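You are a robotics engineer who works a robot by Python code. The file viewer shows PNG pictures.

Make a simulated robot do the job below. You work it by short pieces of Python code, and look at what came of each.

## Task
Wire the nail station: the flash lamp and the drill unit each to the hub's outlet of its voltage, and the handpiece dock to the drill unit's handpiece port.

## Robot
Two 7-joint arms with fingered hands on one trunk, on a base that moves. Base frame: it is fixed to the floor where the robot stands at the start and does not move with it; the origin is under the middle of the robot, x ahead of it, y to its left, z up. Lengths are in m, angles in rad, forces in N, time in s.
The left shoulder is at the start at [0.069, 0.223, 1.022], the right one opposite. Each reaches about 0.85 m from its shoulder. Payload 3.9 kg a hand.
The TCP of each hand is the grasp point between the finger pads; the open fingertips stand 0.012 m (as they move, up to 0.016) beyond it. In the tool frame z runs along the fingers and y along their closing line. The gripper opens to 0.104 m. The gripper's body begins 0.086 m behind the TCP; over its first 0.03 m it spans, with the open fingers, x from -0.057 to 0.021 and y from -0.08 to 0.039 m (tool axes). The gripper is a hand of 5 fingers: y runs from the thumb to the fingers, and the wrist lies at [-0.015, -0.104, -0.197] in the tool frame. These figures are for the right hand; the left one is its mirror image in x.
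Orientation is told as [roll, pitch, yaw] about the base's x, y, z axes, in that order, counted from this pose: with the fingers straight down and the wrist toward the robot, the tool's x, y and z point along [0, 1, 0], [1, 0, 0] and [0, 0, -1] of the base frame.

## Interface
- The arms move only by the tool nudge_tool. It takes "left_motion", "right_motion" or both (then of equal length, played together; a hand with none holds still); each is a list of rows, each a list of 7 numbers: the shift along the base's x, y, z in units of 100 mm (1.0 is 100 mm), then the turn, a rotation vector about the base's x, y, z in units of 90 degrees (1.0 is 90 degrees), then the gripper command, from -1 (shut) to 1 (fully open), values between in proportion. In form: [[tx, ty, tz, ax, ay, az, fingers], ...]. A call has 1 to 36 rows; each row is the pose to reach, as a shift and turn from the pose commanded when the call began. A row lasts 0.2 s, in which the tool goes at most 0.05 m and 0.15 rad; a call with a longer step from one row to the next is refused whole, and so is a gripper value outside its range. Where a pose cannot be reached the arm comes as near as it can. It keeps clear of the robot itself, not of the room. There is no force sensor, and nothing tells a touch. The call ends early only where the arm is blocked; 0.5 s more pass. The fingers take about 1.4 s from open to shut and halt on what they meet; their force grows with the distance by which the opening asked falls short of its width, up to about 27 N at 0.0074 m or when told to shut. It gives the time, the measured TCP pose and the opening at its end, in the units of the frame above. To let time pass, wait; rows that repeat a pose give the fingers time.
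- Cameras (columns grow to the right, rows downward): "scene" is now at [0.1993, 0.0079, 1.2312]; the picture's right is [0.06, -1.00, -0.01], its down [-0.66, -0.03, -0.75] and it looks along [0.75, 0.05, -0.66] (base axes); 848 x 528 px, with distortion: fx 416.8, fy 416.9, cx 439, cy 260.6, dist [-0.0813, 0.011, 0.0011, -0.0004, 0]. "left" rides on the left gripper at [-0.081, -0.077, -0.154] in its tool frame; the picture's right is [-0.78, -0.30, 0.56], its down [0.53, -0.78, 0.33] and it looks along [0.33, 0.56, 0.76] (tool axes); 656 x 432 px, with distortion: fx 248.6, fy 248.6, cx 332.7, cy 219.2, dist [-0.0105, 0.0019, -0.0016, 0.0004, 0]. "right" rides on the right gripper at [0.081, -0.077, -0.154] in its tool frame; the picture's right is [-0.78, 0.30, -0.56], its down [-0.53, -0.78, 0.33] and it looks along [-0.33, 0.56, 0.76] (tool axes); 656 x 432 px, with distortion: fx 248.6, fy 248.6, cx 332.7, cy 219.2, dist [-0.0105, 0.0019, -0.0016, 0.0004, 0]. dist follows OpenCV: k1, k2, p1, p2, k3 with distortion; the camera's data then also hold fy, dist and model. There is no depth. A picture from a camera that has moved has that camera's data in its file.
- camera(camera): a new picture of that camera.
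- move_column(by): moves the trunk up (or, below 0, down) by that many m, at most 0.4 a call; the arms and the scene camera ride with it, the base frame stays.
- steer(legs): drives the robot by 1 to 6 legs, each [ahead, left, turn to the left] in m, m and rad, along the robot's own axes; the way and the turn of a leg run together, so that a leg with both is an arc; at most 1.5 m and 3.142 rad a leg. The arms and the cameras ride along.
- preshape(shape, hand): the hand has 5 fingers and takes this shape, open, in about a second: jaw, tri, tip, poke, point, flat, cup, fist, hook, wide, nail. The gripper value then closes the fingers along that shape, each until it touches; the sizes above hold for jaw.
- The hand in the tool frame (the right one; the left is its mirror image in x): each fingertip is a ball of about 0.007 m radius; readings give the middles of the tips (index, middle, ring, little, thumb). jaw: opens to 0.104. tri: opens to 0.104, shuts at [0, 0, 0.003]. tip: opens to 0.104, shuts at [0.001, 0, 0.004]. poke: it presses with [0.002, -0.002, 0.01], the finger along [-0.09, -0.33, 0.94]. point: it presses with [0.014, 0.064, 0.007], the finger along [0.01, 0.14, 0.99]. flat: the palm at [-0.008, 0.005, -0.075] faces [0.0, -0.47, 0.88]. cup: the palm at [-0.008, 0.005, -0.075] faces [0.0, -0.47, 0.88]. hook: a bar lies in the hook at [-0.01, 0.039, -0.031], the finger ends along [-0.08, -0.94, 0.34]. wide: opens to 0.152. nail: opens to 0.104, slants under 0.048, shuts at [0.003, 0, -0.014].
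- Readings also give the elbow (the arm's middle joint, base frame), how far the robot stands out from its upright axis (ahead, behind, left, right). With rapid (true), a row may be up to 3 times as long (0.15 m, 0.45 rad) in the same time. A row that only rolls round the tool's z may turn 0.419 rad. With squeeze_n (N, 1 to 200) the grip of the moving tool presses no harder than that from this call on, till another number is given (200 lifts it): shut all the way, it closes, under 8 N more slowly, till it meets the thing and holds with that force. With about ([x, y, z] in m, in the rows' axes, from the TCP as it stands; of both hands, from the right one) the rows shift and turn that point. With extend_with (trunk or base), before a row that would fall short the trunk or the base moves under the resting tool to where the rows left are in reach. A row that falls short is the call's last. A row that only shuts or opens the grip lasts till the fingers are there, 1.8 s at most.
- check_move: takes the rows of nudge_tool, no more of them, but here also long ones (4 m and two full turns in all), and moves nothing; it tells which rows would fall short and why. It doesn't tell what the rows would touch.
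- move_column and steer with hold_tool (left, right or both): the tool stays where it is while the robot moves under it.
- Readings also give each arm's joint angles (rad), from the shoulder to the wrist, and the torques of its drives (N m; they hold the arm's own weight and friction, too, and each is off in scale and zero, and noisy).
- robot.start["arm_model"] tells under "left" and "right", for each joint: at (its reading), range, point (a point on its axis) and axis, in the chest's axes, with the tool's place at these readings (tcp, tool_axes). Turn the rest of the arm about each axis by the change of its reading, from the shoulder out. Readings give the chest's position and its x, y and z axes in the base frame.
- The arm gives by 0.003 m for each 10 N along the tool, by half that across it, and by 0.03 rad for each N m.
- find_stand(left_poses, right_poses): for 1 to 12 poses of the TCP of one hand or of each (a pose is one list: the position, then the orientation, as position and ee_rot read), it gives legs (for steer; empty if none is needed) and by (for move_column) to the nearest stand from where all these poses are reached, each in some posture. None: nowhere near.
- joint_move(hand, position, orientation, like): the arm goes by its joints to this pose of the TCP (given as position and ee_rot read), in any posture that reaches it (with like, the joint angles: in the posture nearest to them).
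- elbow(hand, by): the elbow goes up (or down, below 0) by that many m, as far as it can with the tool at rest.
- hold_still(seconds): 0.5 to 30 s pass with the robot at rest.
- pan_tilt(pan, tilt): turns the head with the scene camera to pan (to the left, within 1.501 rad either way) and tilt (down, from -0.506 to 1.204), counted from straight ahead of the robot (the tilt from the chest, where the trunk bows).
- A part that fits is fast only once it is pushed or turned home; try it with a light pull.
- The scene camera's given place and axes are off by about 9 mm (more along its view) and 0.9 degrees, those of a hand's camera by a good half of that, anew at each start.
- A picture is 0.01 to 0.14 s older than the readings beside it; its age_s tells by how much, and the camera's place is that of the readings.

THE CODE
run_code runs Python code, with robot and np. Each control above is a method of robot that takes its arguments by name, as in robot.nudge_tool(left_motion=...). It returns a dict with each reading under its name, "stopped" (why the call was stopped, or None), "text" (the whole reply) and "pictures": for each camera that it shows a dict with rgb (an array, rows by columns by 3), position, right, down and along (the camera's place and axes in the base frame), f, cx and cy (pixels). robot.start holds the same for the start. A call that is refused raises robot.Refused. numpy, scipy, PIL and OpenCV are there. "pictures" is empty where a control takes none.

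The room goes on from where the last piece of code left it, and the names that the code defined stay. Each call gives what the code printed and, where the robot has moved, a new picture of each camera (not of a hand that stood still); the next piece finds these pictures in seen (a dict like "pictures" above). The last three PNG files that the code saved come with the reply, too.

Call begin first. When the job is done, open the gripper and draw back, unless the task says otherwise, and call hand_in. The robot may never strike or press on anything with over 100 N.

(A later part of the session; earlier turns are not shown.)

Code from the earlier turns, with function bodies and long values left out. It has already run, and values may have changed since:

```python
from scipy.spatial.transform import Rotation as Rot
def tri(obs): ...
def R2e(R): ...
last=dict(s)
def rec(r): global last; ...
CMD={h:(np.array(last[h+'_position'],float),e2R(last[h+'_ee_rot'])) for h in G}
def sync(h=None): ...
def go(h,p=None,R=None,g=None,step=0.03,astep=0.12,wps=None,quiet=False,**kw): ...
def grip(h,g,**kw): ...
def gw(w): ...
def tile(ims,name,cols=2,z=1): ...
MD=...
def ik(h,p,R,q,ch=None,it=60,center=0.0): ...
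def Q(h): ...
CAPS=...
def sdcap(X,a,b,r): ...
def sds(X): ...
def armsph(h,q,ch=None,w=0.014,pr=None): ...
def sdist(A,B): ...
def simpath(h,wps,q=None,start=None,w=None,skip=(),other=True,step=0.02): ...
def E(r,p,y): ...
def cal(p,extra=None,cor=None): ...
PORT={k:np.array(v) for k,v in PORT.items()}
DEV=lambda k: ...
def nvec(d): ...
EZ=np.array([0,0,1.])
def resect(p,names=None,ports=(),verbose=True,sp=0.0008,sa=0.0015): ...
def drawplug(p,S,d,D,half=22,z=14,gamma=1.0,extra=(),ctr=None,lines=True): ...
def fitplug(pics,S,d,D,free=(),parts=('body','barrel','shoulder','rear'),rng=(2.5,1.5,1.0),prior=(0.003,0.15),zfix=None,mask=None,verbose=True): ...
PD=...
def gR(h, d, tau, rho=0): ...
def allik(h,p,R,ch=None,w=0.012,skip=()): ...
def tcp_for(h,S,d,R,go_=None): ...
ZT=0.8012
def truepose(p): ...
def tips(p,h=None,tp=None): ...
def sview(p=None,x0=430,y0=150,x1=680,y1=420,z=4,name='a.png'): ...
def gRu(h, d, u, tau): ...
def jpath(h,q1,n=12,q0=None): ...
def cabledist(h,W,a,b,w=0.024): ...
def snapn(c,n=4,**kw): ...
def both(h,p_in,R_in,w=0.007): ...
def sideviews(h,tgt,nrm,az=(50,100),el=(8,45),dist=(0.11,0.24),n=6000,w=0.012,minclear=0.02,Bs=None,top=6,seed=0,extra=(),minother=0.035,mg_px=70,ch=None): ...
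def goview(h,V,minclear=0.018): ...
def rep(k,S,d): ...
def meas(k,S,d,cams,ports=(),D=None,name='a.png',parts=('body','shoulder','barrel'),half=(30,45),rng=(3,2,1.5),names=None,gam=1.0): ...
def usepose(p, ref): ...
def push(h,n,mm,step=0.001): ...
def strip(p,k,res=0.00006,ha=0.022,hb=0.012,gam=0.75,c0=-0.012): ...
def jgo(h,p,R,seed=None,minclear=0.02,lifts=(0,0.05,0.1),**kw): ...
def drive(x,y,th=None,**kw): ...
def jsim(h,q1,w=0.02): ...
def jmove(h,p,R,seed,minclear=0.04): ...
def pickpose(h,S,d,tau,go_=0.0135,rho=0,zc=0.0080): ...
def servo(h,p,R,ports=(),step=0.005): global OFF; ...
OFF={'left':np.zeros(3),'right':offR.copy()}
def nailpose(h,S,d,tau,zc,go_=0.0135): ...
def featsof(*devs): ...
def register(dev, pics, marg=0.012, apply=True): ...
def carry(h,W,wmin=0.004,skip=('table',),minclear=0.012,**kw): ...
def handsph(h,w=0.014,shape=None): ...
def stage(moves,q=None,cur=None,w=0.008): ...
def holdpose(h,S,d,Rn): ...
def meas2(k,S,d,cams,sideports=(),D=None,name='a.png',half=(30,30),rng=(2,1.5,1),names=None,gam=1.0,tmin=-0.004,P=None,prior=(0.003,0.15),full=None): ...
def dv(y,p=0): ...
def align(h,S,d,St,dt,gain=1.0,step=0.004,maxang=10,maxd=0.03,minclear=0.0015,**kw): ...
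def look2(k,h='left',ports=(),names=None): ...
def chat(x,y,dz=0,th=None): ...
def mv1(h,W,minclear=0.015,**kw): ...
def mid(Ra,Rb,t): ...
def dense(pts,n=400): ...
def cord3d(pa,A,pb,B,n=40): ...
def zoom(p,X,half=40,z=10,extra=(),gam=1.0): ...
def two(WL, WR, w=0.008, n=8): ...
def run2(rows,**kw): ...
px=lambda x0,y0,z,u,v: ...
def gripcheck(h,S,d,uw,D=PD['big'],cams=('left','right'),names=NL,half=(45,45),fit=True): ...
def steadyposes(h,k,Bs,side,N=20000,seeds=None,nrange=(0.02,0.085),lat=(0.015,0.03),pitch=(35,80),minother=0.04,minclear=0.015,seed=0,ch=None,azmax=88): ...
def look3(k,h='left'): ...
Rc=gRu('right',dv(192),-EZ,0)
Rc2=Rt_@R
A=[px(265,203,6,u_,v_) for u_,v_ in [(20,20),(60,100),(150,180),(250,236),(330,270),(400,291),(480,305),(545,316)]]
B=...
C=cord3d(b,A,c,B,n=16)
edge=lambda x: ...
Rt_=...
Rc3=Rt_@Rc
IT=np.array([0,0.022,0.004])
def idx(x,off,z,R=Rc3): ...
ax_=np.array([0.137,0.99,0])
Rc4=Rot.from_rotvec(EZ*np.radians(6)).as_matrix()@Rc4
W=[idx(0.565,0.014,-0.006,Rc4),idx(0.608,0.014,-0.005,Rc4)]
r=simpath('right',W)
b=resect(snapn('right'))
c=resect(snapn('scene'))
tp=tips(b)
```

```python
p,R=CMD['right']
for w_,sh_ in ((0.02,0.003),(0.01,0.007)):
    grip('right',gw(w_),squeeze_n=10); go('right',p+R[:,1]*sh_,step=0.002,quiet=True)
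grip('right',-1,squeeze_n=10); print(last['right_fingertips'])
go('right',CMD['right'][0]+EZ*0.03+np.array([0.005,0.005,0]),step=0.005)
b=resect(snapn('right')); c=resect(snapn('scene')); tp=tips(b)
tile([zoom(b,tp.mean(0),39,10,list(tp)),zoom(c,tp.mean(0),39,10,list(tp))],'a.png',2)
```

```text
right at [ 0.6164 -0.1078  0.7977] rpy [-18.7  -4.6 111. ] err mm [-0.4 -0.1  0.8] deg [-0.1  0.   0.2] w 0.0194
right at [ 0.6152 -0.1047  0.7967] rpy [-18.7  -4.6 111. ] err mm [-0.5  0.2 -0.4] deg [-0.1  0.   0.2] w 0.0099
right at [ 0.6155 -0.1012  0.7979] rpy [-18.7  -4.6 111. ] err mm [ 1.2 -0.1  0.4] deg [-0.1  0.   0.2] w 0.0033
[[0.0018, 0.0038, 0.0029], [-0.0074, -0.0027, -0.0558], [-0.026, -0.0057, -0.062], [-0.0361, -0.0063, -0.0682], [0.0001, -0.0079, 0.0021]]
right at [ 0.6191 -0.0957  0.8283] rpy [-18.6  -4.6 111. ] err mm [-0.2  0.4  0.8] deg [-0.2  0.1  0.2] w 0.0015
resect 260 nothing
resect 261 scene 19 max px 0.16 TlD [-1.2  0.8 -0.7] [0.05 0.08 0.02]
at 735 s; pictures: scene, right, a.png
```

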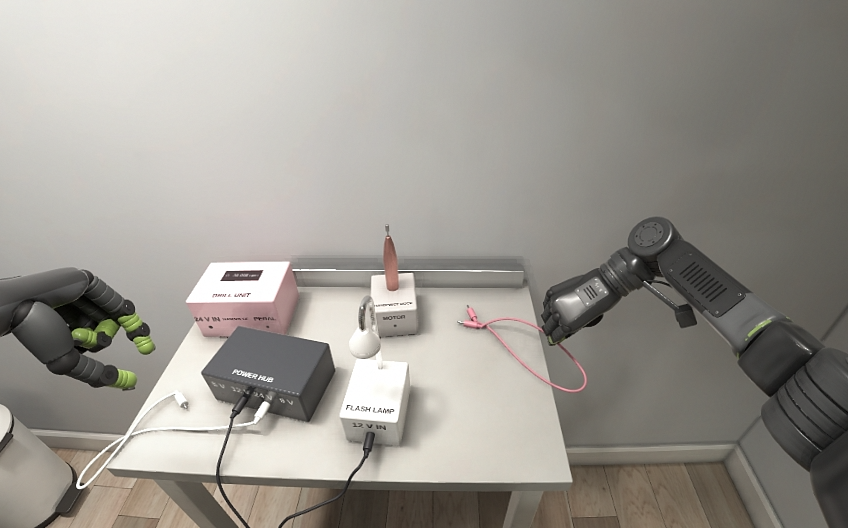

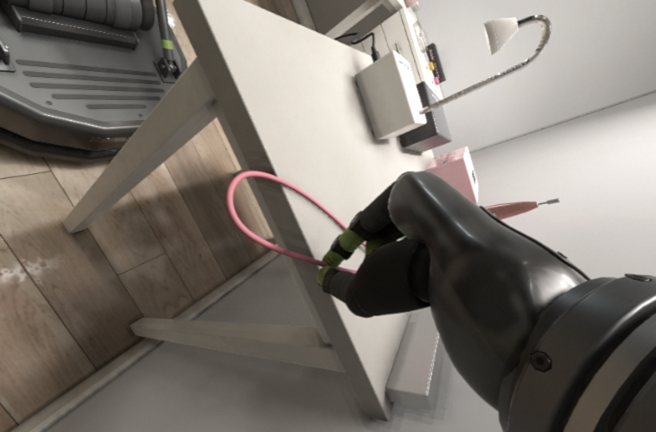

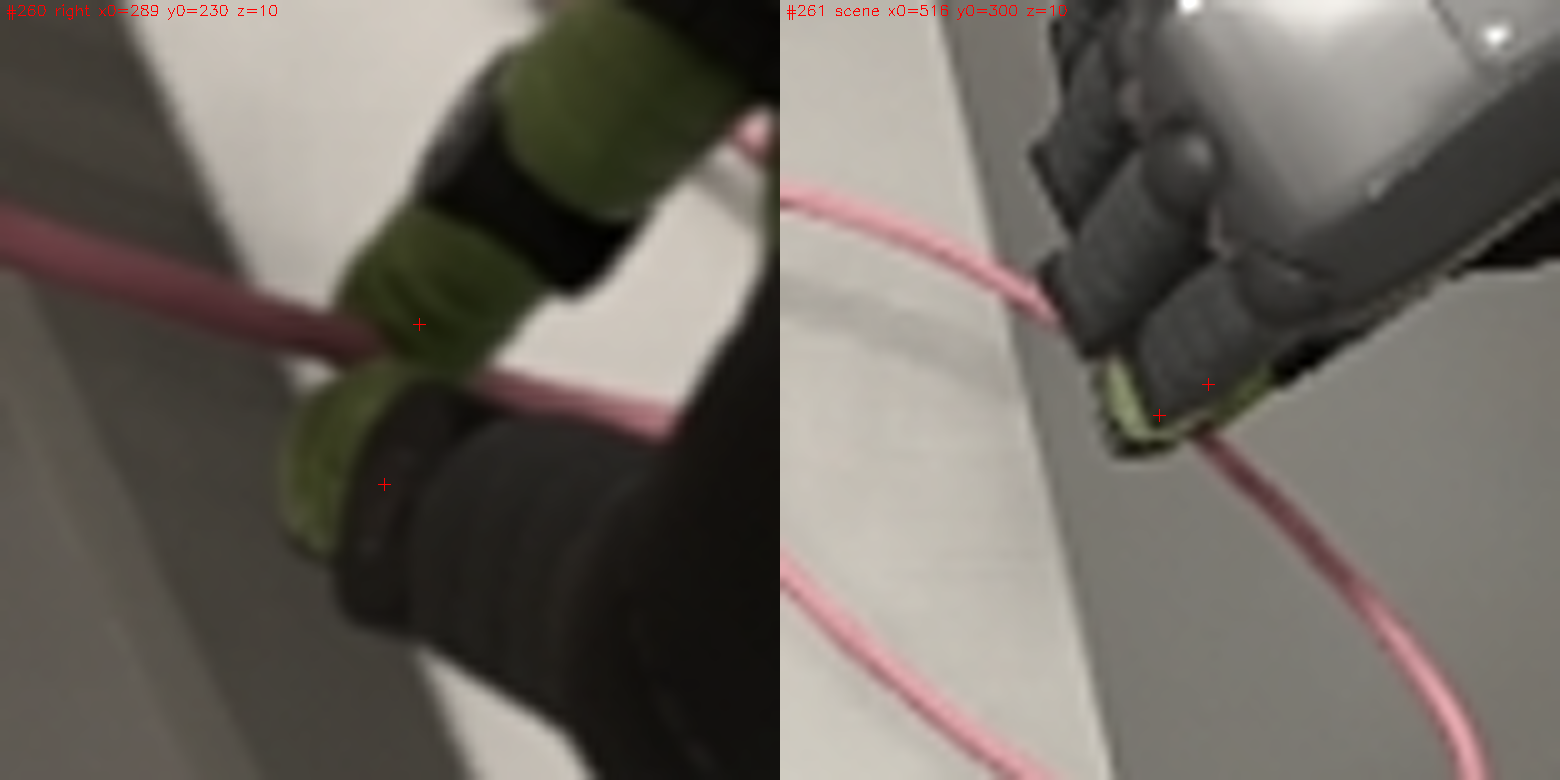

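```python
R0_=CMD['right'][1]; Rp=E(0,-65,45); print(Rp[:,2],Rp[:,0])
W=[(np.array([0.64,-0.01,0.93]),mid(R0_,Rp,0.25)),(np.array([0.62,0.02,1.06]),mid(R0_,Rp,0.7)),(np.array([0.62,0.02,1.16]),Rp)]
print(simpath('right',W,w=0.003))
ok=carry('right',W,wmin=-1,step=0.01,astep=0.05); print(Q('right'))
```

```text
[ 0.6409  0.6409 -0.4226] [-0.7071  0.7071  0.    ]
{'q': array([ 0.9363,  0.6148, -0.4821,  1.7745,  1.6068, -0.4989, -0.4647]), 'err': np.float64(0.0), 'clear': (0.0297, 'table', 12, 0), 'other': 0.306}
right at [ 0.6396 -0.0115  0.9308] rpy [-22.5 -20.3  99.5] err mm [-0.4 -1.5  0.8] deg [ 0.1 -0.2 -0.1] w 0.0015
right at [0.6203 0.0212 1.0603] rpy [-19.4 -48.7  76.3] err mm [0.3 1.2 0.3] deg [-0.1 -0.3  0.3] w 0.0015
right at [0.6186 0.0206 1.1608] rpy [ -0.1 -65.3  45.1] err mm [-1.4  0.6  0.8] deg [ 0.2 -0.2  0.1] w 0.0015
[ 1.218  0.862 -0.96   1.789  2.192 -0.162 -0.803]
at 744 s; pictures: scene, right
```

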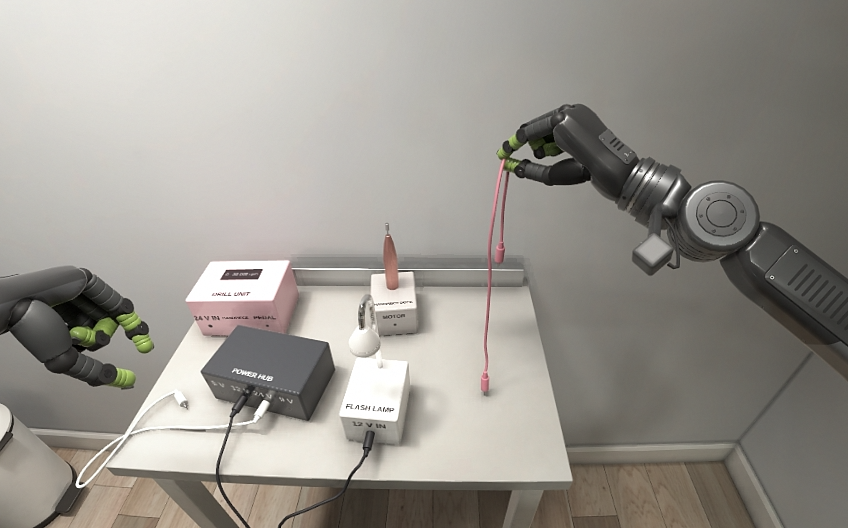

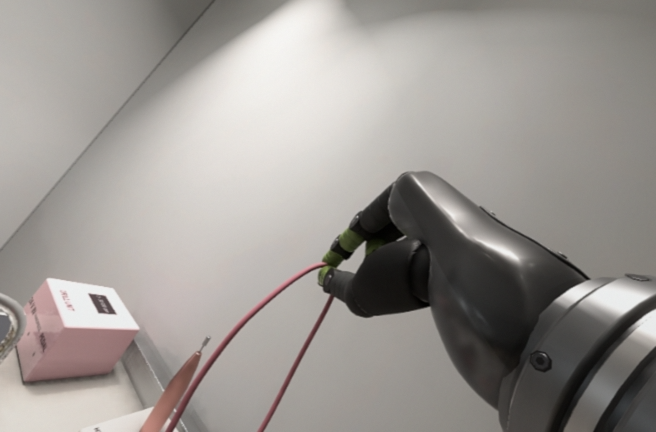

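```python
carry('right',[(np.array([0.61,0.02,1.25]),Rp)],wmin=-1,step=0.01)
qs=np.array([0.66,0.33,-0.62,1.31,0.3,-1.33,2.16]); lo,hi=MD['left']['rng'].T
for k,sts in (('dhp',[(0.08,0.30,0),(0.08,0.38,0),(0.08,0.30,0.1)]),('dock',[(0.06,0.18,0),(0.10,0.1,0),(0.12,0.2,0)])):
  n,l=nvec(DEV(k))
  for st in sts:
    ch=chat(*st); print(k,st)
    for tau in (12,22,32):
        for rho in (-25,-40,-55):
            R=gR('left',n,tau,rho); p=tcp_for('left',PORT[k],n,R,0.014); q,e=ik('left',p,R,qs,ch,it=80,center=0.15)
            if e>0.002: continue
            o_={}
            for back in (0,0.018):
                S_=armsph('left',q,ch,0.008,(p-n*back,R)); o=sds(S_[:,:3])
                for kk,v in o.items():
                    m=(round((v-S_[:,3]).min()*1e3),int((v-S_[:,3]).argmin()))
                    if m[0]<35 and m<o_.get(kk,(99,0)): o_[kk]=m
            print(f"   {tau},{rho}: mg{np.minimum(q-lo,hi-q).min():.2f}",o_,q.round(1))
```

```text
py [ -0.1 -65.3  45.3] err mm [-0.7 -0.1 -0.6] deg [ 0.2 -0.3  0.2] w 0.0015
dhp (0.08, 0.3, 0)
   12,-25: mg0.31 {'drill': (4, 14), 'hub': (1, 11), 'table': (16, 15)} [ 1.2  0.6 -1.1  1.4  0.9 -1.7  2.3]
   12,-40: mg0.46 {'drill': (4, 14), 'hub': (9, 11), 'table': (14, 15)} [ 1.1  0.7 -1.   1.3  1.  -1.6  2.2]
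   12,-55: mg0.57 {'drill': (4, 14), 'hub': (11, 12), 'table': (12, 15)} [ 1.   0.7 -0.8  1.3  1.2 -1.4  2.1]
   22,-25: mg0.20 {'drill': (5, 15), 'hub': (-1, 11), 'table': (16, 15)} [ 0.9  0.4 -0.6  1.5  0.4 -1.8  2.2]
   22,-40: mg0.38 {'drill': (5, 15), 'hub': (7, 11), 'table': (14, 15)} [ 0.8  0.6 -0.6  1.5  0.7 -1.6  2.3]
   22,-55: mg0.53 {'drill': (5, 15), 'hub': (11, 12), 'table': (12, 15)} [ 0.8  0.6 -0.5  1.5  1.  -1.5  2.2]
   32,-25: mg0.25 {'drill': (5, 15), 'hub': (-2, 26), 'table': (16, 15)} [ 0.6  0.1 -0.2  1.6 -0.1 -1.8  2. ]
   32,-40: mg0.32 {'drill': (5, 15), 'hub': (5, 11), 'table': (14, 15)} [ 0.6  0.3 -0.2  1.6  0.3 -1.7  2.2]
   32,-55: mg0.45 {'drill': (5, 15), 'hub': (11, 12), 'table': (11, 19)} [ 0.6  0.4 -0.2  1.6  0.6 -1.6  2.2]
dhp (0.08, 0.38, 0)
   12,-25: mg0.24 {'drill': (4, 14), 'hub': (1, 11), 'table': (16, 15)} [ 1.2  0.4 -1.   1.3  0.8 -1.8  2.4]
   12,-40: mg0.39 {'drill': (4, 14), 'hub': (9, 11), 'table': (14, 15)} [ 1.1  0.5 -0.9  1.3  0.9 -1.6  2.3]
   12,-55: mg0.53 {'drill': (4, 14), 'hub': (11, 12), 'table': (12, 15)} [ 1.   0.5 -0.8  1.3  1.1 -1.5  2.2]
   22,-25: mg0.14 {'drill': (5, 15), 'hub': (-1, 11), 'table': (16, 15)} [ 0.8  0.2 -0.5  1.4  0.1 -1.9  2.2]
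   22,-40: mg0.29 {'drill': (5, 15), 'hub': (7, 11), 'table': (14, 15)} [ 0.8  0.3 -0.5  1.5  0.5 -1.7  2.3]
   22,-55: mg0.45 {'drill': (5, 15), 'hub': (11, 12), 'table': (12, 15)} [ 0.8  0.4 -0.5  1.4  0.8 -1.6  2.3]
   32,-25: mg0.25 {'drill': (5, 15), 'hub': (-2, 26), 'table': (16, 15)} [ 0.7 -0.1 -0.2  1.5 -0.3 -1.8  2. ]
   32,-40: mg0.29 {'drill': (5, 15), 'hub': (5, 11), 'table': (14, 15)} [ 0.7  0.1 -0.2  1.6  0.1 -1.7  2.2]
   32,-55: mg0.40 {'drill': (5, 15), 'hub': (11, 12), 'table': (11, 19)} [ 0.6  0.2 -0.2  1.6  0.4 -1.6  2.3]
dhp (0.08, 0.3, 0.1)
   12,-25: mg0.37 {'drill': (4, 14), 'hub': (1, 11), 'table': (16, 15)} [ 0.8  0.4 -0.6  1.2  0.4 -1.6  2.1]
   12,-40: mg0.52 {'drill': (4, 14), 'hub': (9, 11), 'table': (14, 15)} [ 0.8  0.5 -0.6  1.2  0.7 -1.5  2.1]
   12,-55: mg0.65 {'drill': (4, 14), 'hub': (11, 12), 'table': (12, 15)} [ 0.8  0.5 -0.6  1.1  1.  -1.4  1.9]
   22,-25: mg0.41 {'drill': (5, 15), 'hub': (-1, 11), 'table': (16, 15)} [ 0.6  0.2 -0.3  1.4  0.  -1.6  2. ]
   22,-40: mg0.51 {'drill': (5, 15), 'hub': (7, 11), 'table': (14, 15)} [ 0.6  0.4 -0.3  1.3  0.4 -1.5  2.1]
   22,-55: mg0.65 {'drill': (5, 15), 'hub': (11, 12), 'table': (12, 15)} [ 0.6  0.5 -0.3  1.3  0.8 -1.4  2. ]
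   32,-25: mg0.48 {'drill': (5, 15), 'hub': (-2, 26), 'table': (16, 15)} [ 0.5  0.1 -0.1  1.5 -0.2 -1.5  2. ]
   32,-40: mg0.57 {'drill': (5, 15), 'hub': (5, 11), 'table': (14, 15)} [ 0.5  0.2 -0.1  1.5  0.1 -1.4  2. ]
   32,-55: mg0.66 {'drill': (5, 15), 'hub': (11, 12), 'table': (11, 19)} [ 0.5  0.3 -0.1  1.4  0.5 -1.3  2.1]
dock (0.06, 0.18, 0)
   12,-25: mg0.14 {'lamp': (5, 21), 'dock': (4, 14), 'handpiece': (10, 23), 'stem': (-31, 32), 'arc': (-47, 32), 'shade': (-28, 31), 'table': (16, 15)} [ 1.1  0.1 -0.9  1.1  0.5 -1.9  2.4]
   12,-40: mg0.27 {'hub': (20, 6), 'lamp': (2, 8), 'dock': (4, 14), 'handpiece': (30, 23), 'stem': (-2, 0), 'arc': (-12, 0), 'shade': (0, 32), 'table': (13, 15)} [ 1.   0.2 -0.8  1.3  0.7 -1.7  2.4]
   12,-55: mg0.42 {'hub': (7, 3), 'lamp': (2, 4), 'dock': (4, 14), 'stem': (27, 1), 'arc': (23, 0), 'shade': (29, 32), 'table': (11, 15)} [ 0.9  0.3 -0.6  1.3  0.8 -1.6  2.4]
   22,-25: mg0.12 {'lamp': (-1, 21), 'dock': (5, 15), 'stem': (-30, 32), 'arc': (-52, 32), 'shade': (-49, 31), 'table': (16, 15)} [ 0.8 -0.1 -0.4  1.3 -0.1 -1.9  2.2]
   22,-40: mg0.21 {'hub': (21, 6), 'lamp': (-8, 8), 'dock': (5, 15), 'stem': (-26, 33), 'arc': (-43, 0), 'shade': (-40, 32), 'table': (14, 15)} [ 0.8  0.  -0.4  1.4  0.2 -1.8  2.3]
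   22,-55: mg0.34 {'hub': (7, 3), 'lamp': (-10, 4), 'dock': (5, 15), 'stem': (6, 33), 'arc': (2, 33), 'shade': (-1, 32), 'table': (12, 15)} [ 0.7  0.1 -0.3  1.5  0.4 -1.7  2.4]
   32,-25: mg0.20 {'lamp': (-8, 8), 'dock': (5, 15), 'stem': (-28, 4), 'arc': (-23, 32), 'shade': (-49, 32), 'table': (16, 15)} [ 0.7 -0.2 -0.3  1.4 -0.4 -1.8  2.2]
   32,-40: mg0.28 {'hub': (21, 5), 'lamp': (-19, 8), 'dock': (5, 15), 'stem': (-41, 33), 'arc': (-67, 33), 'shade': (-58, 32), 'table': (14, 15)} [ 0.7 -0.1 -0.3  1.5 -0.1 -1.7  2.3]
   32,-55: mg0.34 {'hub': (11, 3), 'lamp': (-23, 8), 'dock': (5, 15), 'stem': (-9, 33), 'arc': (-18, 33), 'shade': (-28, 0), 'table': (11, 19)} [ 0.6 -0.1 -0.2  1.6  0.1 -1.6  2.3]
dock (0.1, 0.1, 0)
   12,-25: mg0.20 {'lamp': (5, 21), 'dock': (4, 14), 'handpiece': (10, 23), 'stem': (-21, 32), 'arc': (-35, 32), 'shade': (-6, 31), 'table': (16, 15)} [ 1.2  0.5 -1.2  1.5  0.9 -1.8  2.7]
   12,-40: mg0.30 {'hub': (20, 6), 'lamp': (2, 8), 'dock': (4, 14), 'handpiece': (30, 23), 'stem': (-2, 0), 'arc': (-12, 0), 'shade': (6, 32), 'table': (13, 15)} [ 1.   0.5 -0.9  1.6  0.9 -1.7  2.5]
   12,-55: mg0.45 {'hub': (7, 3), 'lamp': (2, 4), 'dock': (4, 14), 'stem': (27, 1), 'arc': (23, 0), 'shade': (32, 0), 'table': (11, 15)} [ 0.8  0.6 -0.7  1.6  1.  -1.6  2.4]
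   22,-25: mg0.00 {'lamp': (-1, 21), 'dock': (5, 15), 'stem': (-37, 32), 'arc': (-53, 32), 'shade': (-54, 31), 'table': (16, 15)} [ 0.7  0.2 -0.5  1.6  0.1 -2.   2.3]
   22,-40: mg0.13 {'hub': (21, 6), 'lamp': (-8, 8), 'dock': (5, 15), 'stem': (-26, 33), 'arc': (-43, 0), 'shade': (-39, 32), 'table': (14, 15)} [ 0.7  0.3 -0.4  1.7  0.4 -1.9  2.4]
   22,-55: mg0.31 {'hub': (7, 3), 'lamp': (-10, 4), 'dock': (5, 15), 'stem': (6, 33), 'arc': (2, 33), 'shade': (1, 32), 'table': (12, 15)} [ 0.6  0.4 -0.3  1.7  0.6 -1.7  2.4]
   32,-25: mg0.18 {'lamp': (-8, 8), 'dock': (5, 15), 'stem': (-28, 4), 'arc': (-19, 33), 'shade': (-39, 32), 'table': (16, 15)} [ 0.5 -0.2 -0.2  1.7 -0.5 -1.8  2. ]
   32,-40: mg0.19 {'hub': (21, 5), 'lamp': (-19, 8), 'dock': (5, 15), 'stem': (-41, 33), 'arc': (-67, 33), 'shade': (-65, 32), 'table': (14, 15)} [ 0.5 -0.  -0.1  1.8 -0.1 -1.8  2.1]
   32,-55: mg0.29 {'hub': (11, 3), 'lamp': (-23, 8), 'dock': (5, 15), 'stem': (-9, 33), 'arc': (-18, 33), 'shade': (-28, 0), 'table': (11, 19)} [ 0.5  0.1 -0.1  1.8  0.2 -1.7  2.3]
dock (0.12, 0.2, 0)
   12,-25: mg0.11 {'lamp': (5, 21), 'dock': (4, 14), 'handpiece': (10, 23), 'stem': (-20, 32), 'arc': (-31, 32), 'shade': (-1, 31), 'table': (16, 15)} [ 1.2  0.2 -1.1  1.4  0.8 -1.9  2.7]
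   12,-40: mg0.16 {'hub': (20, 6), 'lamp': (2, 8), 'dock': (4, 14), 'handpiece': (30, 23), 'stem': (-2, 0), 'arc': (-12, 0), 'shade': (5, 32), 'table': (13, 15)} [ 0.9  0.2 -0.8  1.5  0.6 -1.9  2.6]
   12,-55: mg0.31 {'hub': (7, 3), 'lamp': (2, 4), 'dock': (4, 14), 'stem': (27, 1), 'arc': (23, 0), 'shade': (32, 0), 'table': (11, 15)} [ 0.8  0.3 -0.6  1.6  0.7 -1.7  2.5]
   22,-25: mg0.00 {'lamp': (-1, 21), 'dock': (5, 15), 'stem': (-43, 32), 'arc': (-60, 32), 'shade': (-41, 32), 'table': (16, 15)} [ 0.9  0.1 -0.8  1.5  0.3 -2.   2.6]
   22,-40: mg0.09 {'hub': (21, 6), 'lamp': (-8, 8), 'dock': (5, 15), 'stem': (-26, 33), 'arc': (-43, 0), 'shade': (-42, 32), 'table': (14, 15)} [ 0.6 -0.1 -0.4  1.6  0.  -1.9  2.3]
   22,-55: mg0.24 {'hub': (7, 3), 'lamp': (-10, 4), 'dock': (5, 15), 'stem': (6, 33), 'arc': (2, 33), 'shade': (1, 32), 'table': (12, 15)} [ 0.6  0.  -0.3  1.7  0.3 -1.8  2.4]
   32,-25: mg0.13 {'lamp': (-8, 8), 'dock': (5, 15), 'stem': (-28, 4), 'arc': (-22, 32), 'shade': (-52, 32), 'table': (16, 15)} [ 0.6 -0.3 -0.4  1.6 -0.5 -1.9  2.2]
   32,-40: mg0.19 {'hub': (21, 5), 'lamp': (-19, 8), 'dock': (5, 15), 'stem': (-41, 33), 'arc': (-67, 33), 'shade': (-61, 32), 'table': (14, 15)} [ 0.5 -0.2 -0.3  1.7 -0.3 -1.8  2.3]
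   32,-55: mg0.29 {'hub': (11, 3), 'lamp': (-23, 8), 'dock': (5, 15), 'stem': (-9, 33), 'arc': (-18, 33), 'shade': (-28, 0), 'table': (11, 19)} [ 0.5 -0.1 -0.3  1.8  0.  -1.7  2.4]
at 748 s; pictures: scene, right
```

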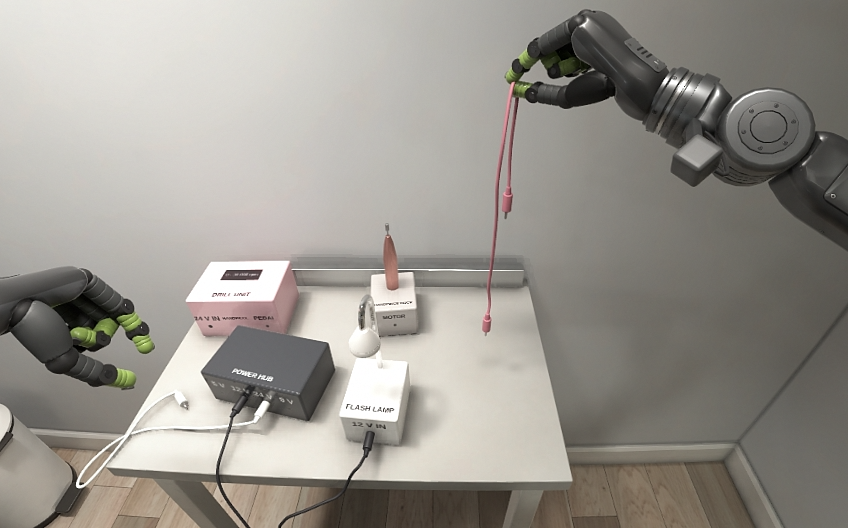

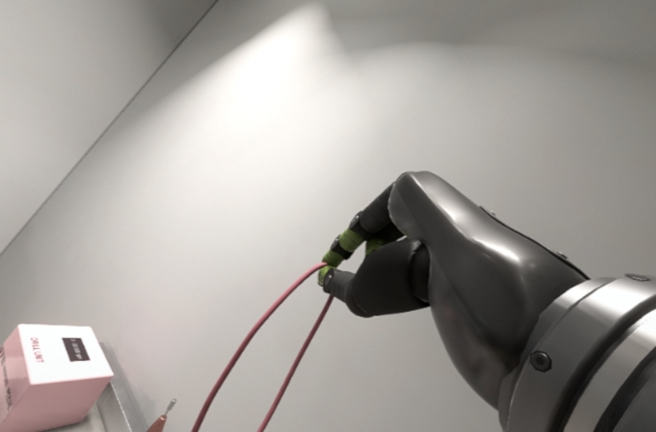

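```python
ST=(0.06,0.33,0.04); ch=chat(*ST); n,l=nvec('drill')
Rin=gR('left',n,28,-50); pin=tcp_for('left',PORT['dhp'],n,Rin,0.014); q_in,e=ik('left',pin,Rin,qs,ch,it=80,center=0.15); q_h,e=ik('left',pin-n*0.02+EZ*0.04,Rin,q_in,ch)
Bs=np.vstack([armsph('left',q_h,ch,0.007),armsph('left',q_in,ch,0.007)]); print(q_in)
V=sideviews('right',PORT['dhp']-n*0.004,n,az=(45,88),el=(15,50),dist=(0.15,0.30),Bs=Bs,extra=(PORT['dhp']-n*0.02,),n=40000,top=3000,minclear=0.03,minother=0.05,seed=2,ch=ch,mg_px=60)
print(len(V)); rear=PORT['dhp']-n*0.045; V2=[]
for o in V:
    p=o[1]; dist=np.linalg.norm(p-rear); col=np.c_[p-EZ*np.linspace(0.03,0.17,6)[:,None],np.full(6,0.02)]
    og=min(sdcap(col[:,:3],*CAPS[k]).min() for k in('stem','arc','shade','handpiece'))
    if dist<0.26 and p[2]>0.97 and og>0.06 and sdist(col,Bs)>0.02 and abs(o[2][2,0])<0.75: V2.append(o+(round(dist,3),round(og,3)))
for i,o in enumerate(V2[:15]): print(i,round(o[0],2),o[1].round(3),np.degrees(R2e(o[2])).round(0),o[3].round(2),o[4],o[5],o[6:])
```

```text
[ 0.669   0.3133 -0.2519  1.4042  0.4905 -1.5141  2.1521]
86
0 3.15 [0.793 0.358 1.022] [-50. -16.  89.] [ 1.44 -0.03 -1.25  0.68  1.86 -0.49 -1.6 ] (0.0393, 'arc', 31) (69, 47, 0.28, 0.132, 48) (np.float64(0.247), np.float64(0.182))
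1 3.16 [0.79  0.305 0.975] [-37. -13.  68.] [ 1.63  0.03 -1.84  0.8   1.77 -0.31 -0.76] (0.0405, 'arc', 32) (66, 45, 0.279, 0.163, 44) (np.float64(0.24), np.float64(0.129))
2 3.19 [0.778 0.365 1.019] [-46. -21.  83.] [ 1.48  0.04 -1.45  0.85  1.83 -0.33 -1.26] (0.0349, 'arc', 32) (61, 48, 0.277, 0.12, 47) (np.float64(0.235), np.float64(0.185))
3 3.24 [0.764 0.367 0.994] [-46. -12.  81.] [ 1.64  0.02 -1.82  0.93  1.66 -0.23 -0.82] (0.0397, 'arc', 32) (55, 46, 0.268, 0.098, 40) (np.float64(0.207), np.float64(0.185))
4 3.26 [0.788 0.317 1.   ] [-43.  -9.  75.] [ 1.65  0.04 -1.8   0.83  1.72 -0.34 -0.86] (0.0501, 'arc', 27) (65, 46, 0.29, 0.15, 45) (np.float64(0.247), np.float64(0.14))
5 3.39 [0.768 0.315 0.997] [-24. -29.  57.] [ 1.81  0.08 -2.2   1.02  2.21  0.05 -0.53] (0.0365, 'arc', 33) (58, 48, 0.298, 0.156, 45) (np.float64(0.237), np.float64(0.134))
6 3.5 [0.765 0.328 0.976] [-36. -12.  75.] [ 1.59  0.06 -1.71  0.86  1.79 -0.41 -0.91] (0.0411, 'arc', 32) (61, 45, 0.289, 0.134, 36) (np.float64(0.214), np.float64(0.147))
7 3.73 [0.772 0.361 1.036] [-154.   67.   30.] [ 1.64 -0.13 -1.99  1.06  0.26 -0.82 -1.15] (0.0402, 'arc', 23) (69, 45, 0.3, 0.064, 45) (np.float64(0.248), np.float64(0.18))
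8 3.78 [0.783 0.355 1.003] [-103.   68.   76.] [ 1.61 -0.13 -1.87  0.95  0.65 -0.69 -1.35] (0.0418, 'arc', 31) (72, 44, 0.292, 0.074, 38) (np.float64(0.228), np.float64(0.176))
9 3.87 [0.779 0.338 0.988] [-62.  32.  99.] [ 1.59 -0.04 -1.65  0.84  1.34 -0.62 -1.51] (0.0333, 'arc', 23) (72, 42, 0.298, 0.109, 32) (np.float64(0.224), np.float64(0.159))
10 4.0 [0.753 0.358 0.983] [-93.  69.  83.] [ 1.62 -0.1  -1.89  1.08  0.66 -0.8  -1.29] (0.0317, 'arc', 23) (64, 41, 0.292, 0.054, 30) (np.float64(0.198), np.float64(0.175))
11 4.15 [0.792 0.327 0.975] [-82.  73.  90.] [ 1.58 -0.19 -1.86  0.78  0.87 -0.78 -1.58] (0.0397, 'arc', 31) (74, 43, 0.297, 0.074, 38) (np.float64(0.227), np.float64(0.151))
12 4.17 [0.793 0.343 0.991] [-113.   74.   61.] [ 1.59 -0.23 -1.94  0.8   0.68 -0.77 -1.41] (0.044, 'arc', 31) (72, 44, 0.286, 0.054, 41) (np.float64(0.23), np.float64(0.167))
13 4.32 [0.767 0.367 0.971] [-68.  54.  96.] [ 1.62 -0.22 -1.86  0.8   1.06 -0.74 -1.34] (0.0465, 'drill', 13) (62, 45, 0.272, 0.055, 29) (np.float64(0.192), np.float64(0.185))
14 4.4 [0.786 0.395 0.98 ] [-62.  33. 101.] [ 1.55 -0.27 -1.62  0.54  1.46 -0.62 -1.72] (0.0611, 'arc', 31) (68, 48, 0.258, 0.066, 33) (np.float64(0.199), np.float64(0.215))
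at 748 s; pictures: none, as the robot has not moved
```

```python
VD=V2
ok=carry('right',[(np.array([0.645,0.02,1.29]),Rp)],wmin=-1,step=0.008)
if ok:
    rec(robot.move_column(by=0.04)); sync(); rec(robot.hold_still(seconds=2))
    ok=carry('right',[(np.array([0.645,0.30,1.33]),E(0,-70,55))],wmin=-1,step=0.008)
print(Q('right'))
```

```text
right at [0.6453 0.0231 1.2883] rpy [ -0.1 -65.3  45.3] err mm [ 0.3  3.1 -1.7] deg [ 0.2 -0.3  0.2] w 0.0015
right at [0.6438 0.3006 1.3294] rpy [  0.2 -69.8  54.7] err mm [-1.2  0.6 -0.6] deg [-0.1  0.1 -0.2] w 0.0015
[ 1.379 -0.003 -0.777  1.351  1.127 -0.384 -0.044]
at 762 s; pictures: scene, right, left
```

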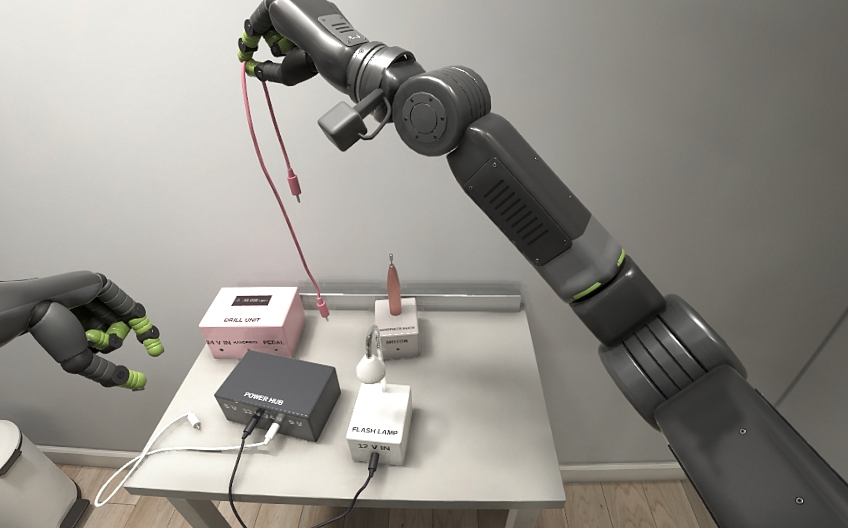

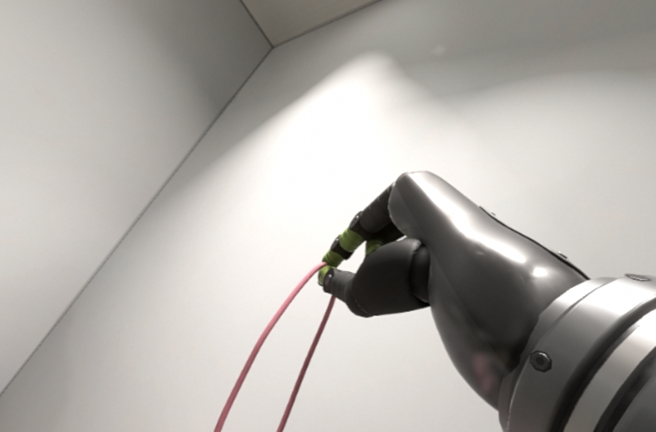

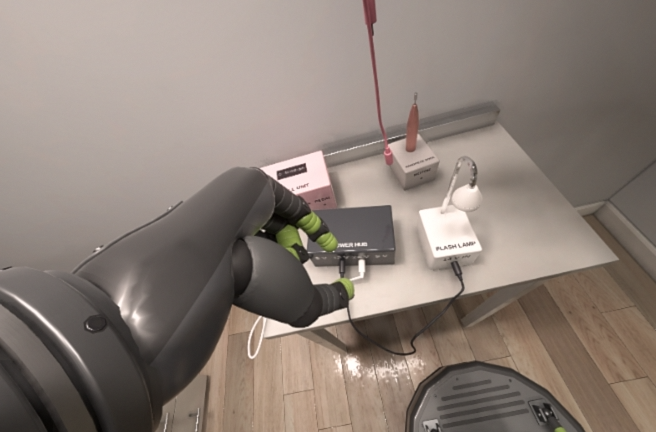

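```python
drive(0.07,0.33)
Rq=E(0,-70,55); ok=carry('right',[(np.array([0.60,0.47,1.345]),Rq)],wmin=-1,step=0.006)
Xp=np.array([0.59,0.485,0.975]); R1=gR('left',dv(-90),28,0); n,l=nvec('drill'); o=VD[2]
for phi in (30,45,60):
    uu=dv(phi); Rg=gRu('left',-EZ,uu,28); pg=tcp_for('left',Xp,-EZ,Rg,0.014); print('phi',phi)
    mv=[('left',[((0.48,0.50,1.05),mid(CMD['left'][1],Rg,0.5)),(pg-uu*0.07,Rg),(pg,Rg)]),('right',[((0.68,0.44,1.22),Rq)]),('left',[((0.59,0.50,1.0),R1)]),('right',[((0.70,0.36,1.17),Rq)]),
        ('left',[((0.62,0.49,0.97),Rin)]),('right',[((0.74,0.35,1.10),mid(Rq,o[2],0.6)),(o[1],o[2])]),('left',[(pin-n*0.025+EZ*0.05,Rin),(pin-n*0.018,Rin),(pin,Rin)])]
    stage(mv)
```

```text
base [0.0691, 0.3283, -0.14] [0.593, 0.371, 0.62, 0.287]
right at [0.6011 0.4717 1.3452] rpy [  0.2 -69.8  54.8] err mm [1.1 1.7 0.2] deg [-0.1  0.2  0. ] w 0.0015
phi 30
left [ 0.98  0.98 -1.2   2.33  0.09 -1.29  0.07] 0.0176 (0.1085, 'hub', 15, 18) 0.115 sep 0.355
right [ 1.45  0.17 -1.29  1.29  1.1   0.1   0.25] 0.0 (0.0881, 'arc', 32, 7) 0.131 sep 0.251
left [ 0.87  1.13 -0.72  2.02  1.12 -1.1   1.07] 0.0 (0.1106, 'hub', 15, 0) 0.082 sep 0.245
right [ 1.51  0.34 -1.54  1.26  1.    0.37  0.51] 0.0 (0.056, 'arc', 33, 4) 0.127 sep 0.246
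left [ 0.9   0.9  -0.7   1.89  1.09 -1.56  2.66] 0.0 (0.0904, 'hub', 15, 13) 0.168 sep 0.252
right [ 1.72  0.   -2.1   0.87  0.44  0.17  0.74] 0.0 (0.0491, 'arc', 27, 8) 0.154 sep 0.207
left [ 0.78  0.56 -0.68  1.41  0.79 -1.33  2.41] 0.0 (0.0054, 'drill', 15, 9) 0.115 sep 0.221
phi 45
left [ 1.4   0.82 -1.66  2.26  0.14 -1.63  0.43] 0.0073 (0.1084, 'hub', 15, 16) 0.098 sep 0.355
right [ 1.45  0.17 -1.29  1.29  1.1   0.1   0.25] 0.0 (0.0881, 'arc', 32, 7) 0.104 sep 0.251
left [ 1.18  1.22 -1.1   2.02  1.17 -0.95  1.15] 0.0 (0.1109, 'hub', 15, 0) 0.064 sep 0.245
right [ 1.51  0.34 -1.54  1.26  1.    0.37  0.51] 0.0 (0.056, 'arc', 33, 4) 0.127 sep 0.246
left [ 1.08  1.   -0.96  1.89  1.18 -1.42  2.72] 0.0 (0.0904, 'hub', 15, 13) 0.168 sep 0.252
right [ 1.72  0.   -2.1   0.87  0.44  0.17  0.74] 0.0 (0.0491, 'arc', 27, 8) 0.154 sep 0.207
left [ 0.86  0.64 -0.85  1.41  0.89 -1.25  2.48] 0.0 (0.0054, 'drill', 15, 9) 0.115 sep 0.221
phi 60
left [-1.15  2.57  0.89  2.18  0.55 -1.63  0.98] 0.0688 (0.1008, 'shade', 3, 13) 0.069 sep 0.355
right [ 1.45  0.17 -1.29  1.29  1.1   0.1   0.25] 0.0 (0.0881, 'arc', 32, 7) 0.072 sep 0.251
left [-0.77  2.08  0.57  2.02  1.24 -0.46  1.43] 0.0132 (0.1113, 'hub', 15, 0) 0.038 sep 0.245
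right [ 1.51  0.34 -1.54  1.26  1.    0.37  0.51] 0.0 (0.056, 'arc', 33, 4) 0.127 sep 0.246
left [-0.88  2.3   0.6   1.89  1.62 -0.67  2.87] 0.0 (0.0904, 'hub', 15, 13) 0.168 sep 0.252
right [ 1.72  0.   -2.1   0.87  0.44  0.17  0.74] 0.0 (0.0491, 'arc', 27, 8) 0.154 sep 0.207
left [-1.15  2.57  0.47  1.59  1.7  -0.33  2.85] 0.0466 (0.0054, 'drill', 15, 9) 0.121 sep 0.221
at 769 s; pictures: scene, right, left
```

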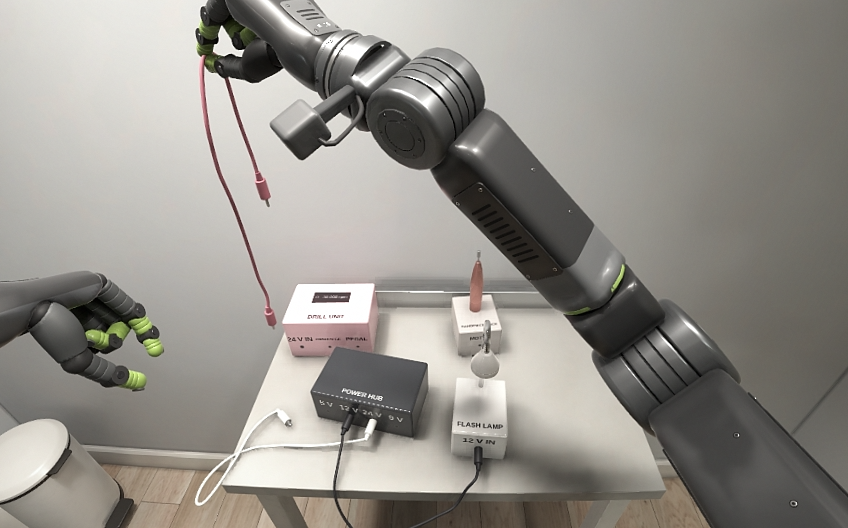

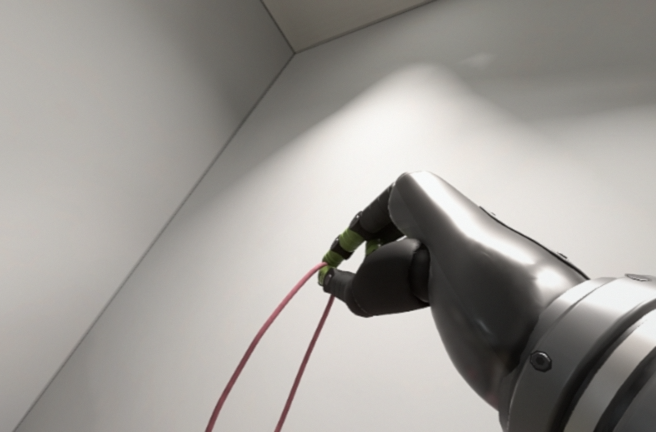

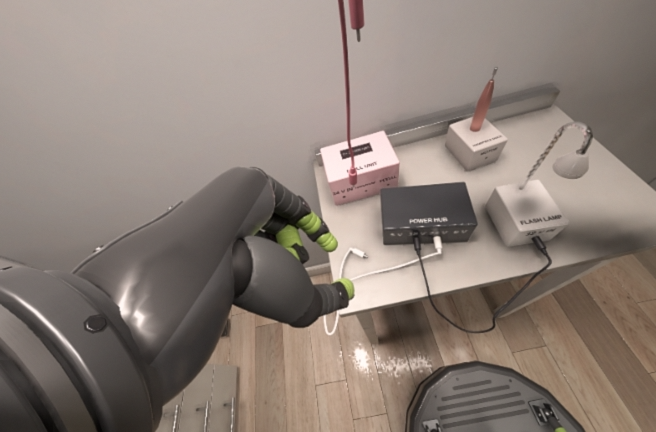

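```python
uu=dv(30); Rg=gRu('left',-EZ,uu,28); pg=tcp_for('left',Xp,-EZ,Rg,0.014); R0_=CMD['left'][1]
grip('left',gw(0.028))
W=[((0.50,0.57,1.03),R0_),((0.515,0.52,1.0),mid(R0_,Rg,0.5)),(pg-uu*0.07,Rg)]
print(cabledist('left',[(np.array(p),R) for p,R in W],Xp,Xp+EZ*0.3))
ok=mv1('left',W); print(Q('left'))
rec(robot.hold_still(seconds=8))
a=resect(snapn('left')); c=resect(snapn('scene'))
tile([zoom(a,Xp,50,8),zoom(c,Xp,33,12)],'a.png',2)
```

```text
left at [0.447  0.5587 1.11  ] rpy [-24.9  -0.1   0.2] err mm [-1.1  0.2  1.9] deg [ 0.  -0.1 -0. ] w 0.0244
0.028
left at [0.5265 0.4466 0.9926] rpy [ 62.1  -0.2 -60.1] err mm [-0.2 -1.9  2. ] deg [-0.1 -0.2 -0.1] w 0.0248
[ 0.885  0.827 -1.176  2.496 -0.031 -1.574  0.026]
resect 262 left 10 max px 0.09 Th5 [ 0.  -1.4  0.5] [-0.01  0.01  0.01]
resect 263 scene 13 max px 0.13 TlA [0.1 1.2 0.3] [0.08 0.01 0.04]
at 785 s; pictures: scene, left, a.png
```

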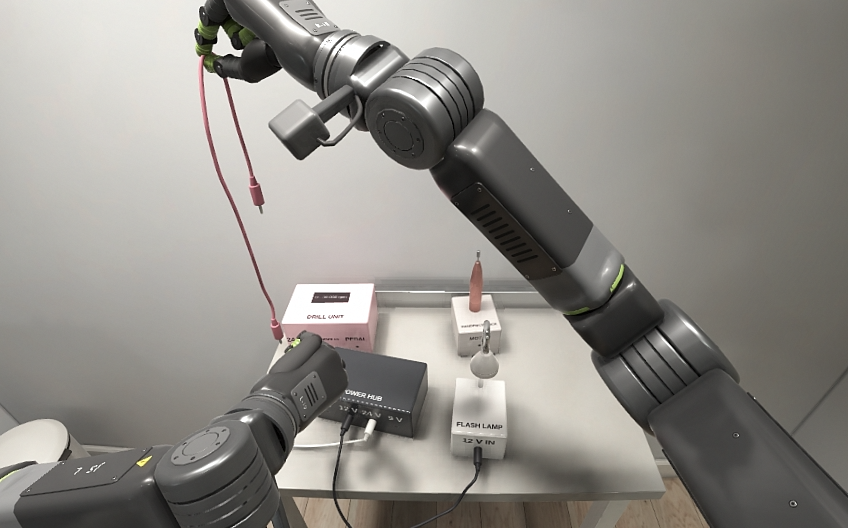

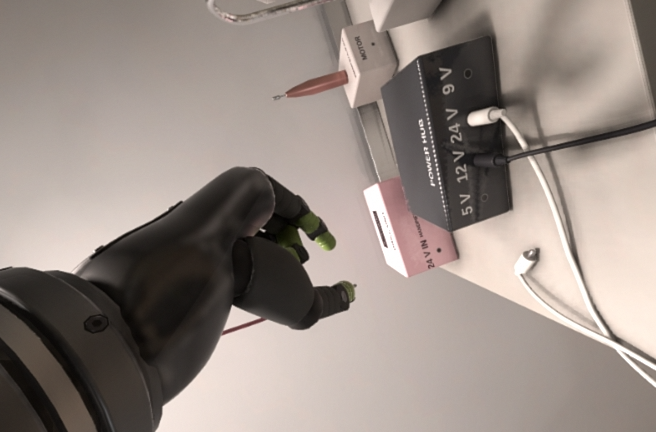

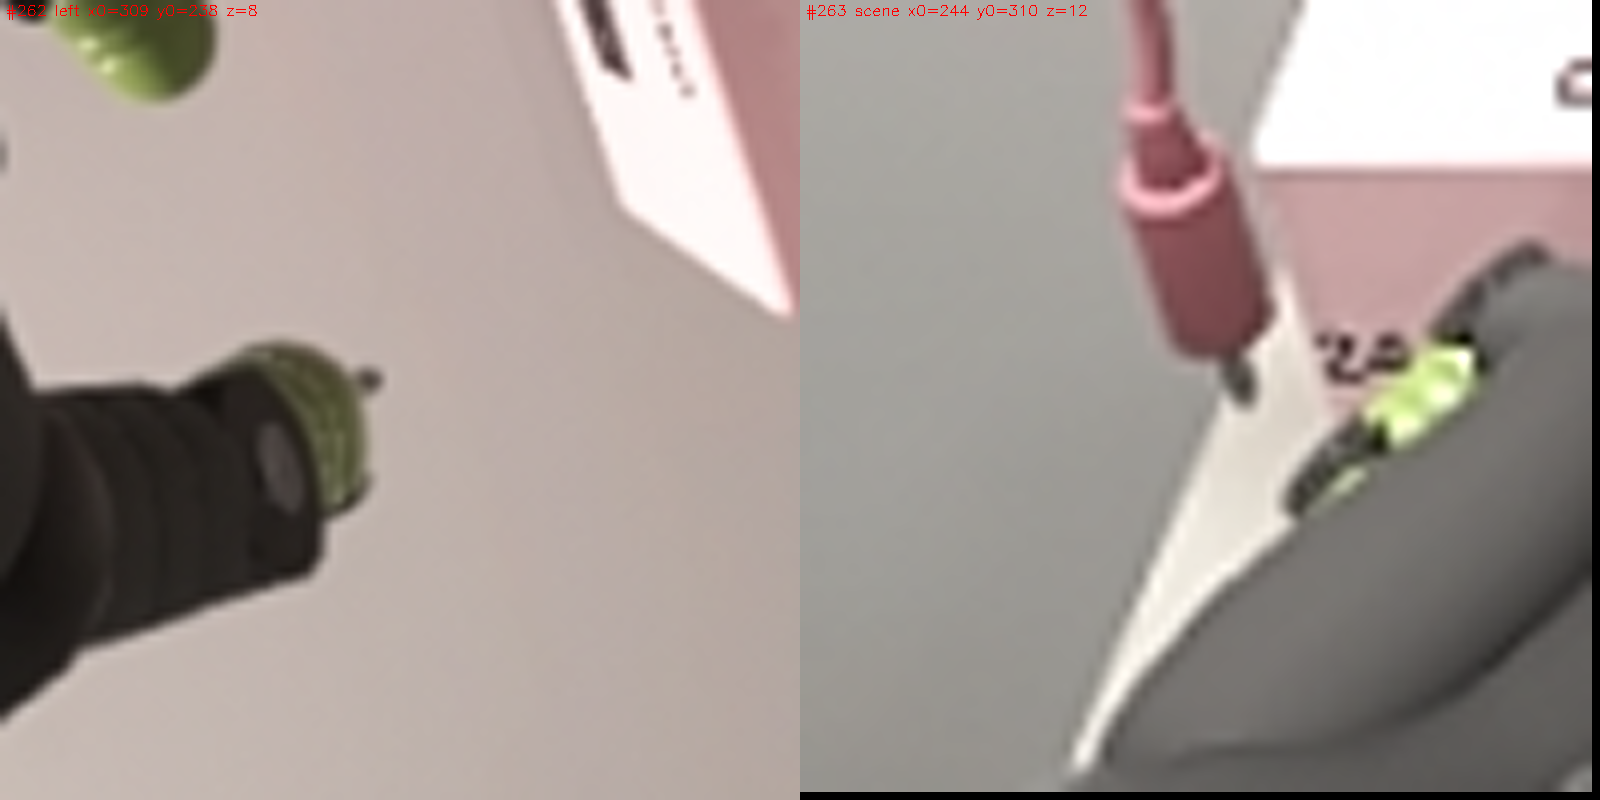

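```python
T,r1=tri([(cal(a),px(309,238,8,382,378)),(cal(c),px(244,310,12,1248-800,403))]); print(T,r1)
DS=PD['small']; d=-EZ; S=T-d*DS['Lb']; pg=tcp_for('left',S,-EZ,Rg,0.014); OFF['left']=CMD['left'][0]-truepose(a)[0]
mv1('left',[(pg-uu*0.025+OFF['left'],Rg)],step=0.01); rec(robot.hold_still(seconds=2))
a=resect(snapn('left')); c2=resect(snapn('scene'))
d=np.array([0.001,0.001,-1.]); S,d,D2=fitplug([a,c],S,d,DS,parts=('body','shoulder','barrel','tip','rear'),rng=(3,2,1.5,1),free=('R','L','Lb','rb')); print(d)
tile([drawplug(a,S,d,D2,33,12),drawplug(c,S,d,D2,22,18),drawplug(c2,S,d,D2,22,18)],'a.png',3)
```

```text
[0.5883 0.4804 0.9767] [array([-0. , -0.1]), array([-0.1,  0. ])]
left at [0.5647 0.4661 1.0041] rpy [ 62.1  -0.2 -60.2] err mm [-0.7 -2.   2.4] deg [-0.1 -0.1 -0.2] w 0.0248
resect 264 left 9 max px 0.15 TkA [-0.7  0.2 -0.7] [ 0.04  0.07 -0.  ]
resect 265 scene 13 max px 0.16 TkA [-0.   1.5  0.4] [0.09 0.01 0.03]
plug S [0.588  0.4801 0.9904] yaw/pitch [ 34.2 -89.1] {'R': np.float64(5.82), 'L': np.float64(22.82), 'Lb': np.float64(13.74), 'rb': np.float64(1.57)} n [51, 46] med 0.37
[ 0.0127  0.0087 -0.9999]
at 788 s; pictures: scene, left
```

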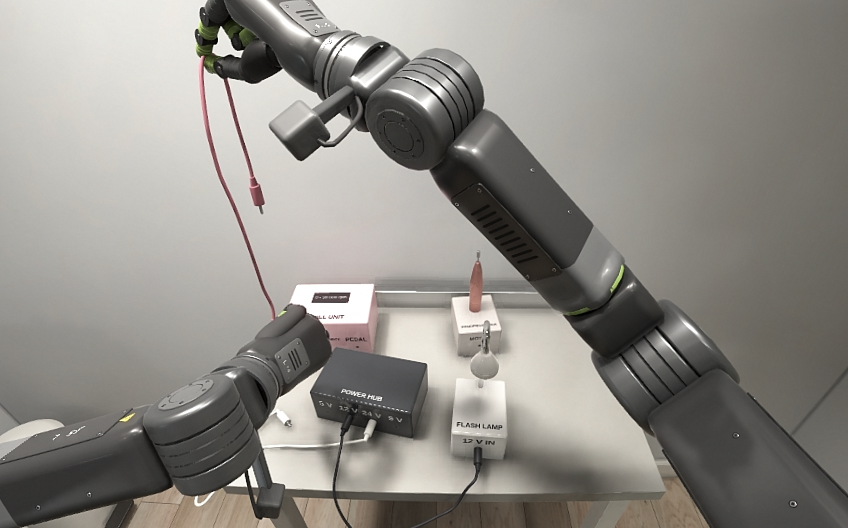

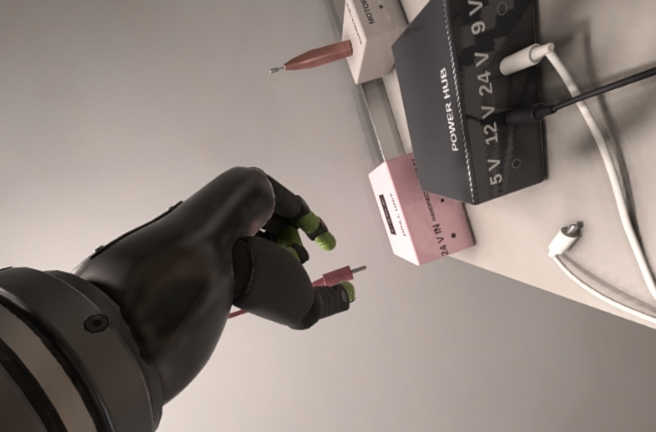

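```python
PD['small']=DS={'R':0.0059,'L':0.0232,'rb':0.00165,'Lb':0.0139,'Lr':0.009}
pg=tcp_for('left',S,d,Rg,0.0135); OFF['left']=CMD['left'][0]-truepose(a)[0]
go('left',pg+OFF['left'],Rg,step=0.005)
def gripcheck2(h,S,d,uw,D,others,half=40,fit=True,names=None):
    ph=resect(snapn(h),names=names); tp=tips(ph); x,Rt=truepose(ph); P=[ph]+list(others)
    if fit: S,d,_=fitplug(P,S,d,D,parts=('body','shoulder','barrel','tip'),rng=(2,1.5,1.0))
    u_=uw-d*(uw@d); u_/=np.linalg.norm(u_); e=tp.mean(0)-S; print('tips rel shoulder: along %.1f u %.1f y %.1f'%(e@d*1e3,e@u_*1e3,e@Rt[:,1]*1e3))
    tile([drawplug(ph,S,d,D,half,int(400/half),extra=list(tp),gamma=0.8),drawplug(P[1],S,d,D,22,18)],'a.png',2); return S,d,P,e
S,d,P,e=gripcheck2('left',S,d,uu,DS,[c,a])
```

```text
left at [0.5852 0.4782 1.0054] rpy [ 62.1  -0.2 -60.2] err mm [-1.3 -2.3  0.7] deg [-0.1 -0.1 -0.2] w 0.0248
resect 266 left 9 max px 0.13 TdrB [-0.3 -1.1 -0.7] [-0.07  0.09 -0.02]
plug S [0.5884 0.4803 0.9903] yaw/pitch [124.9 -89.7] {} n [46, 42, 44] med 0.38
tips rel shoulder: along -13.6 u -1.7 y -1.1
at 790 s; pictures: scene, left, a.png
```

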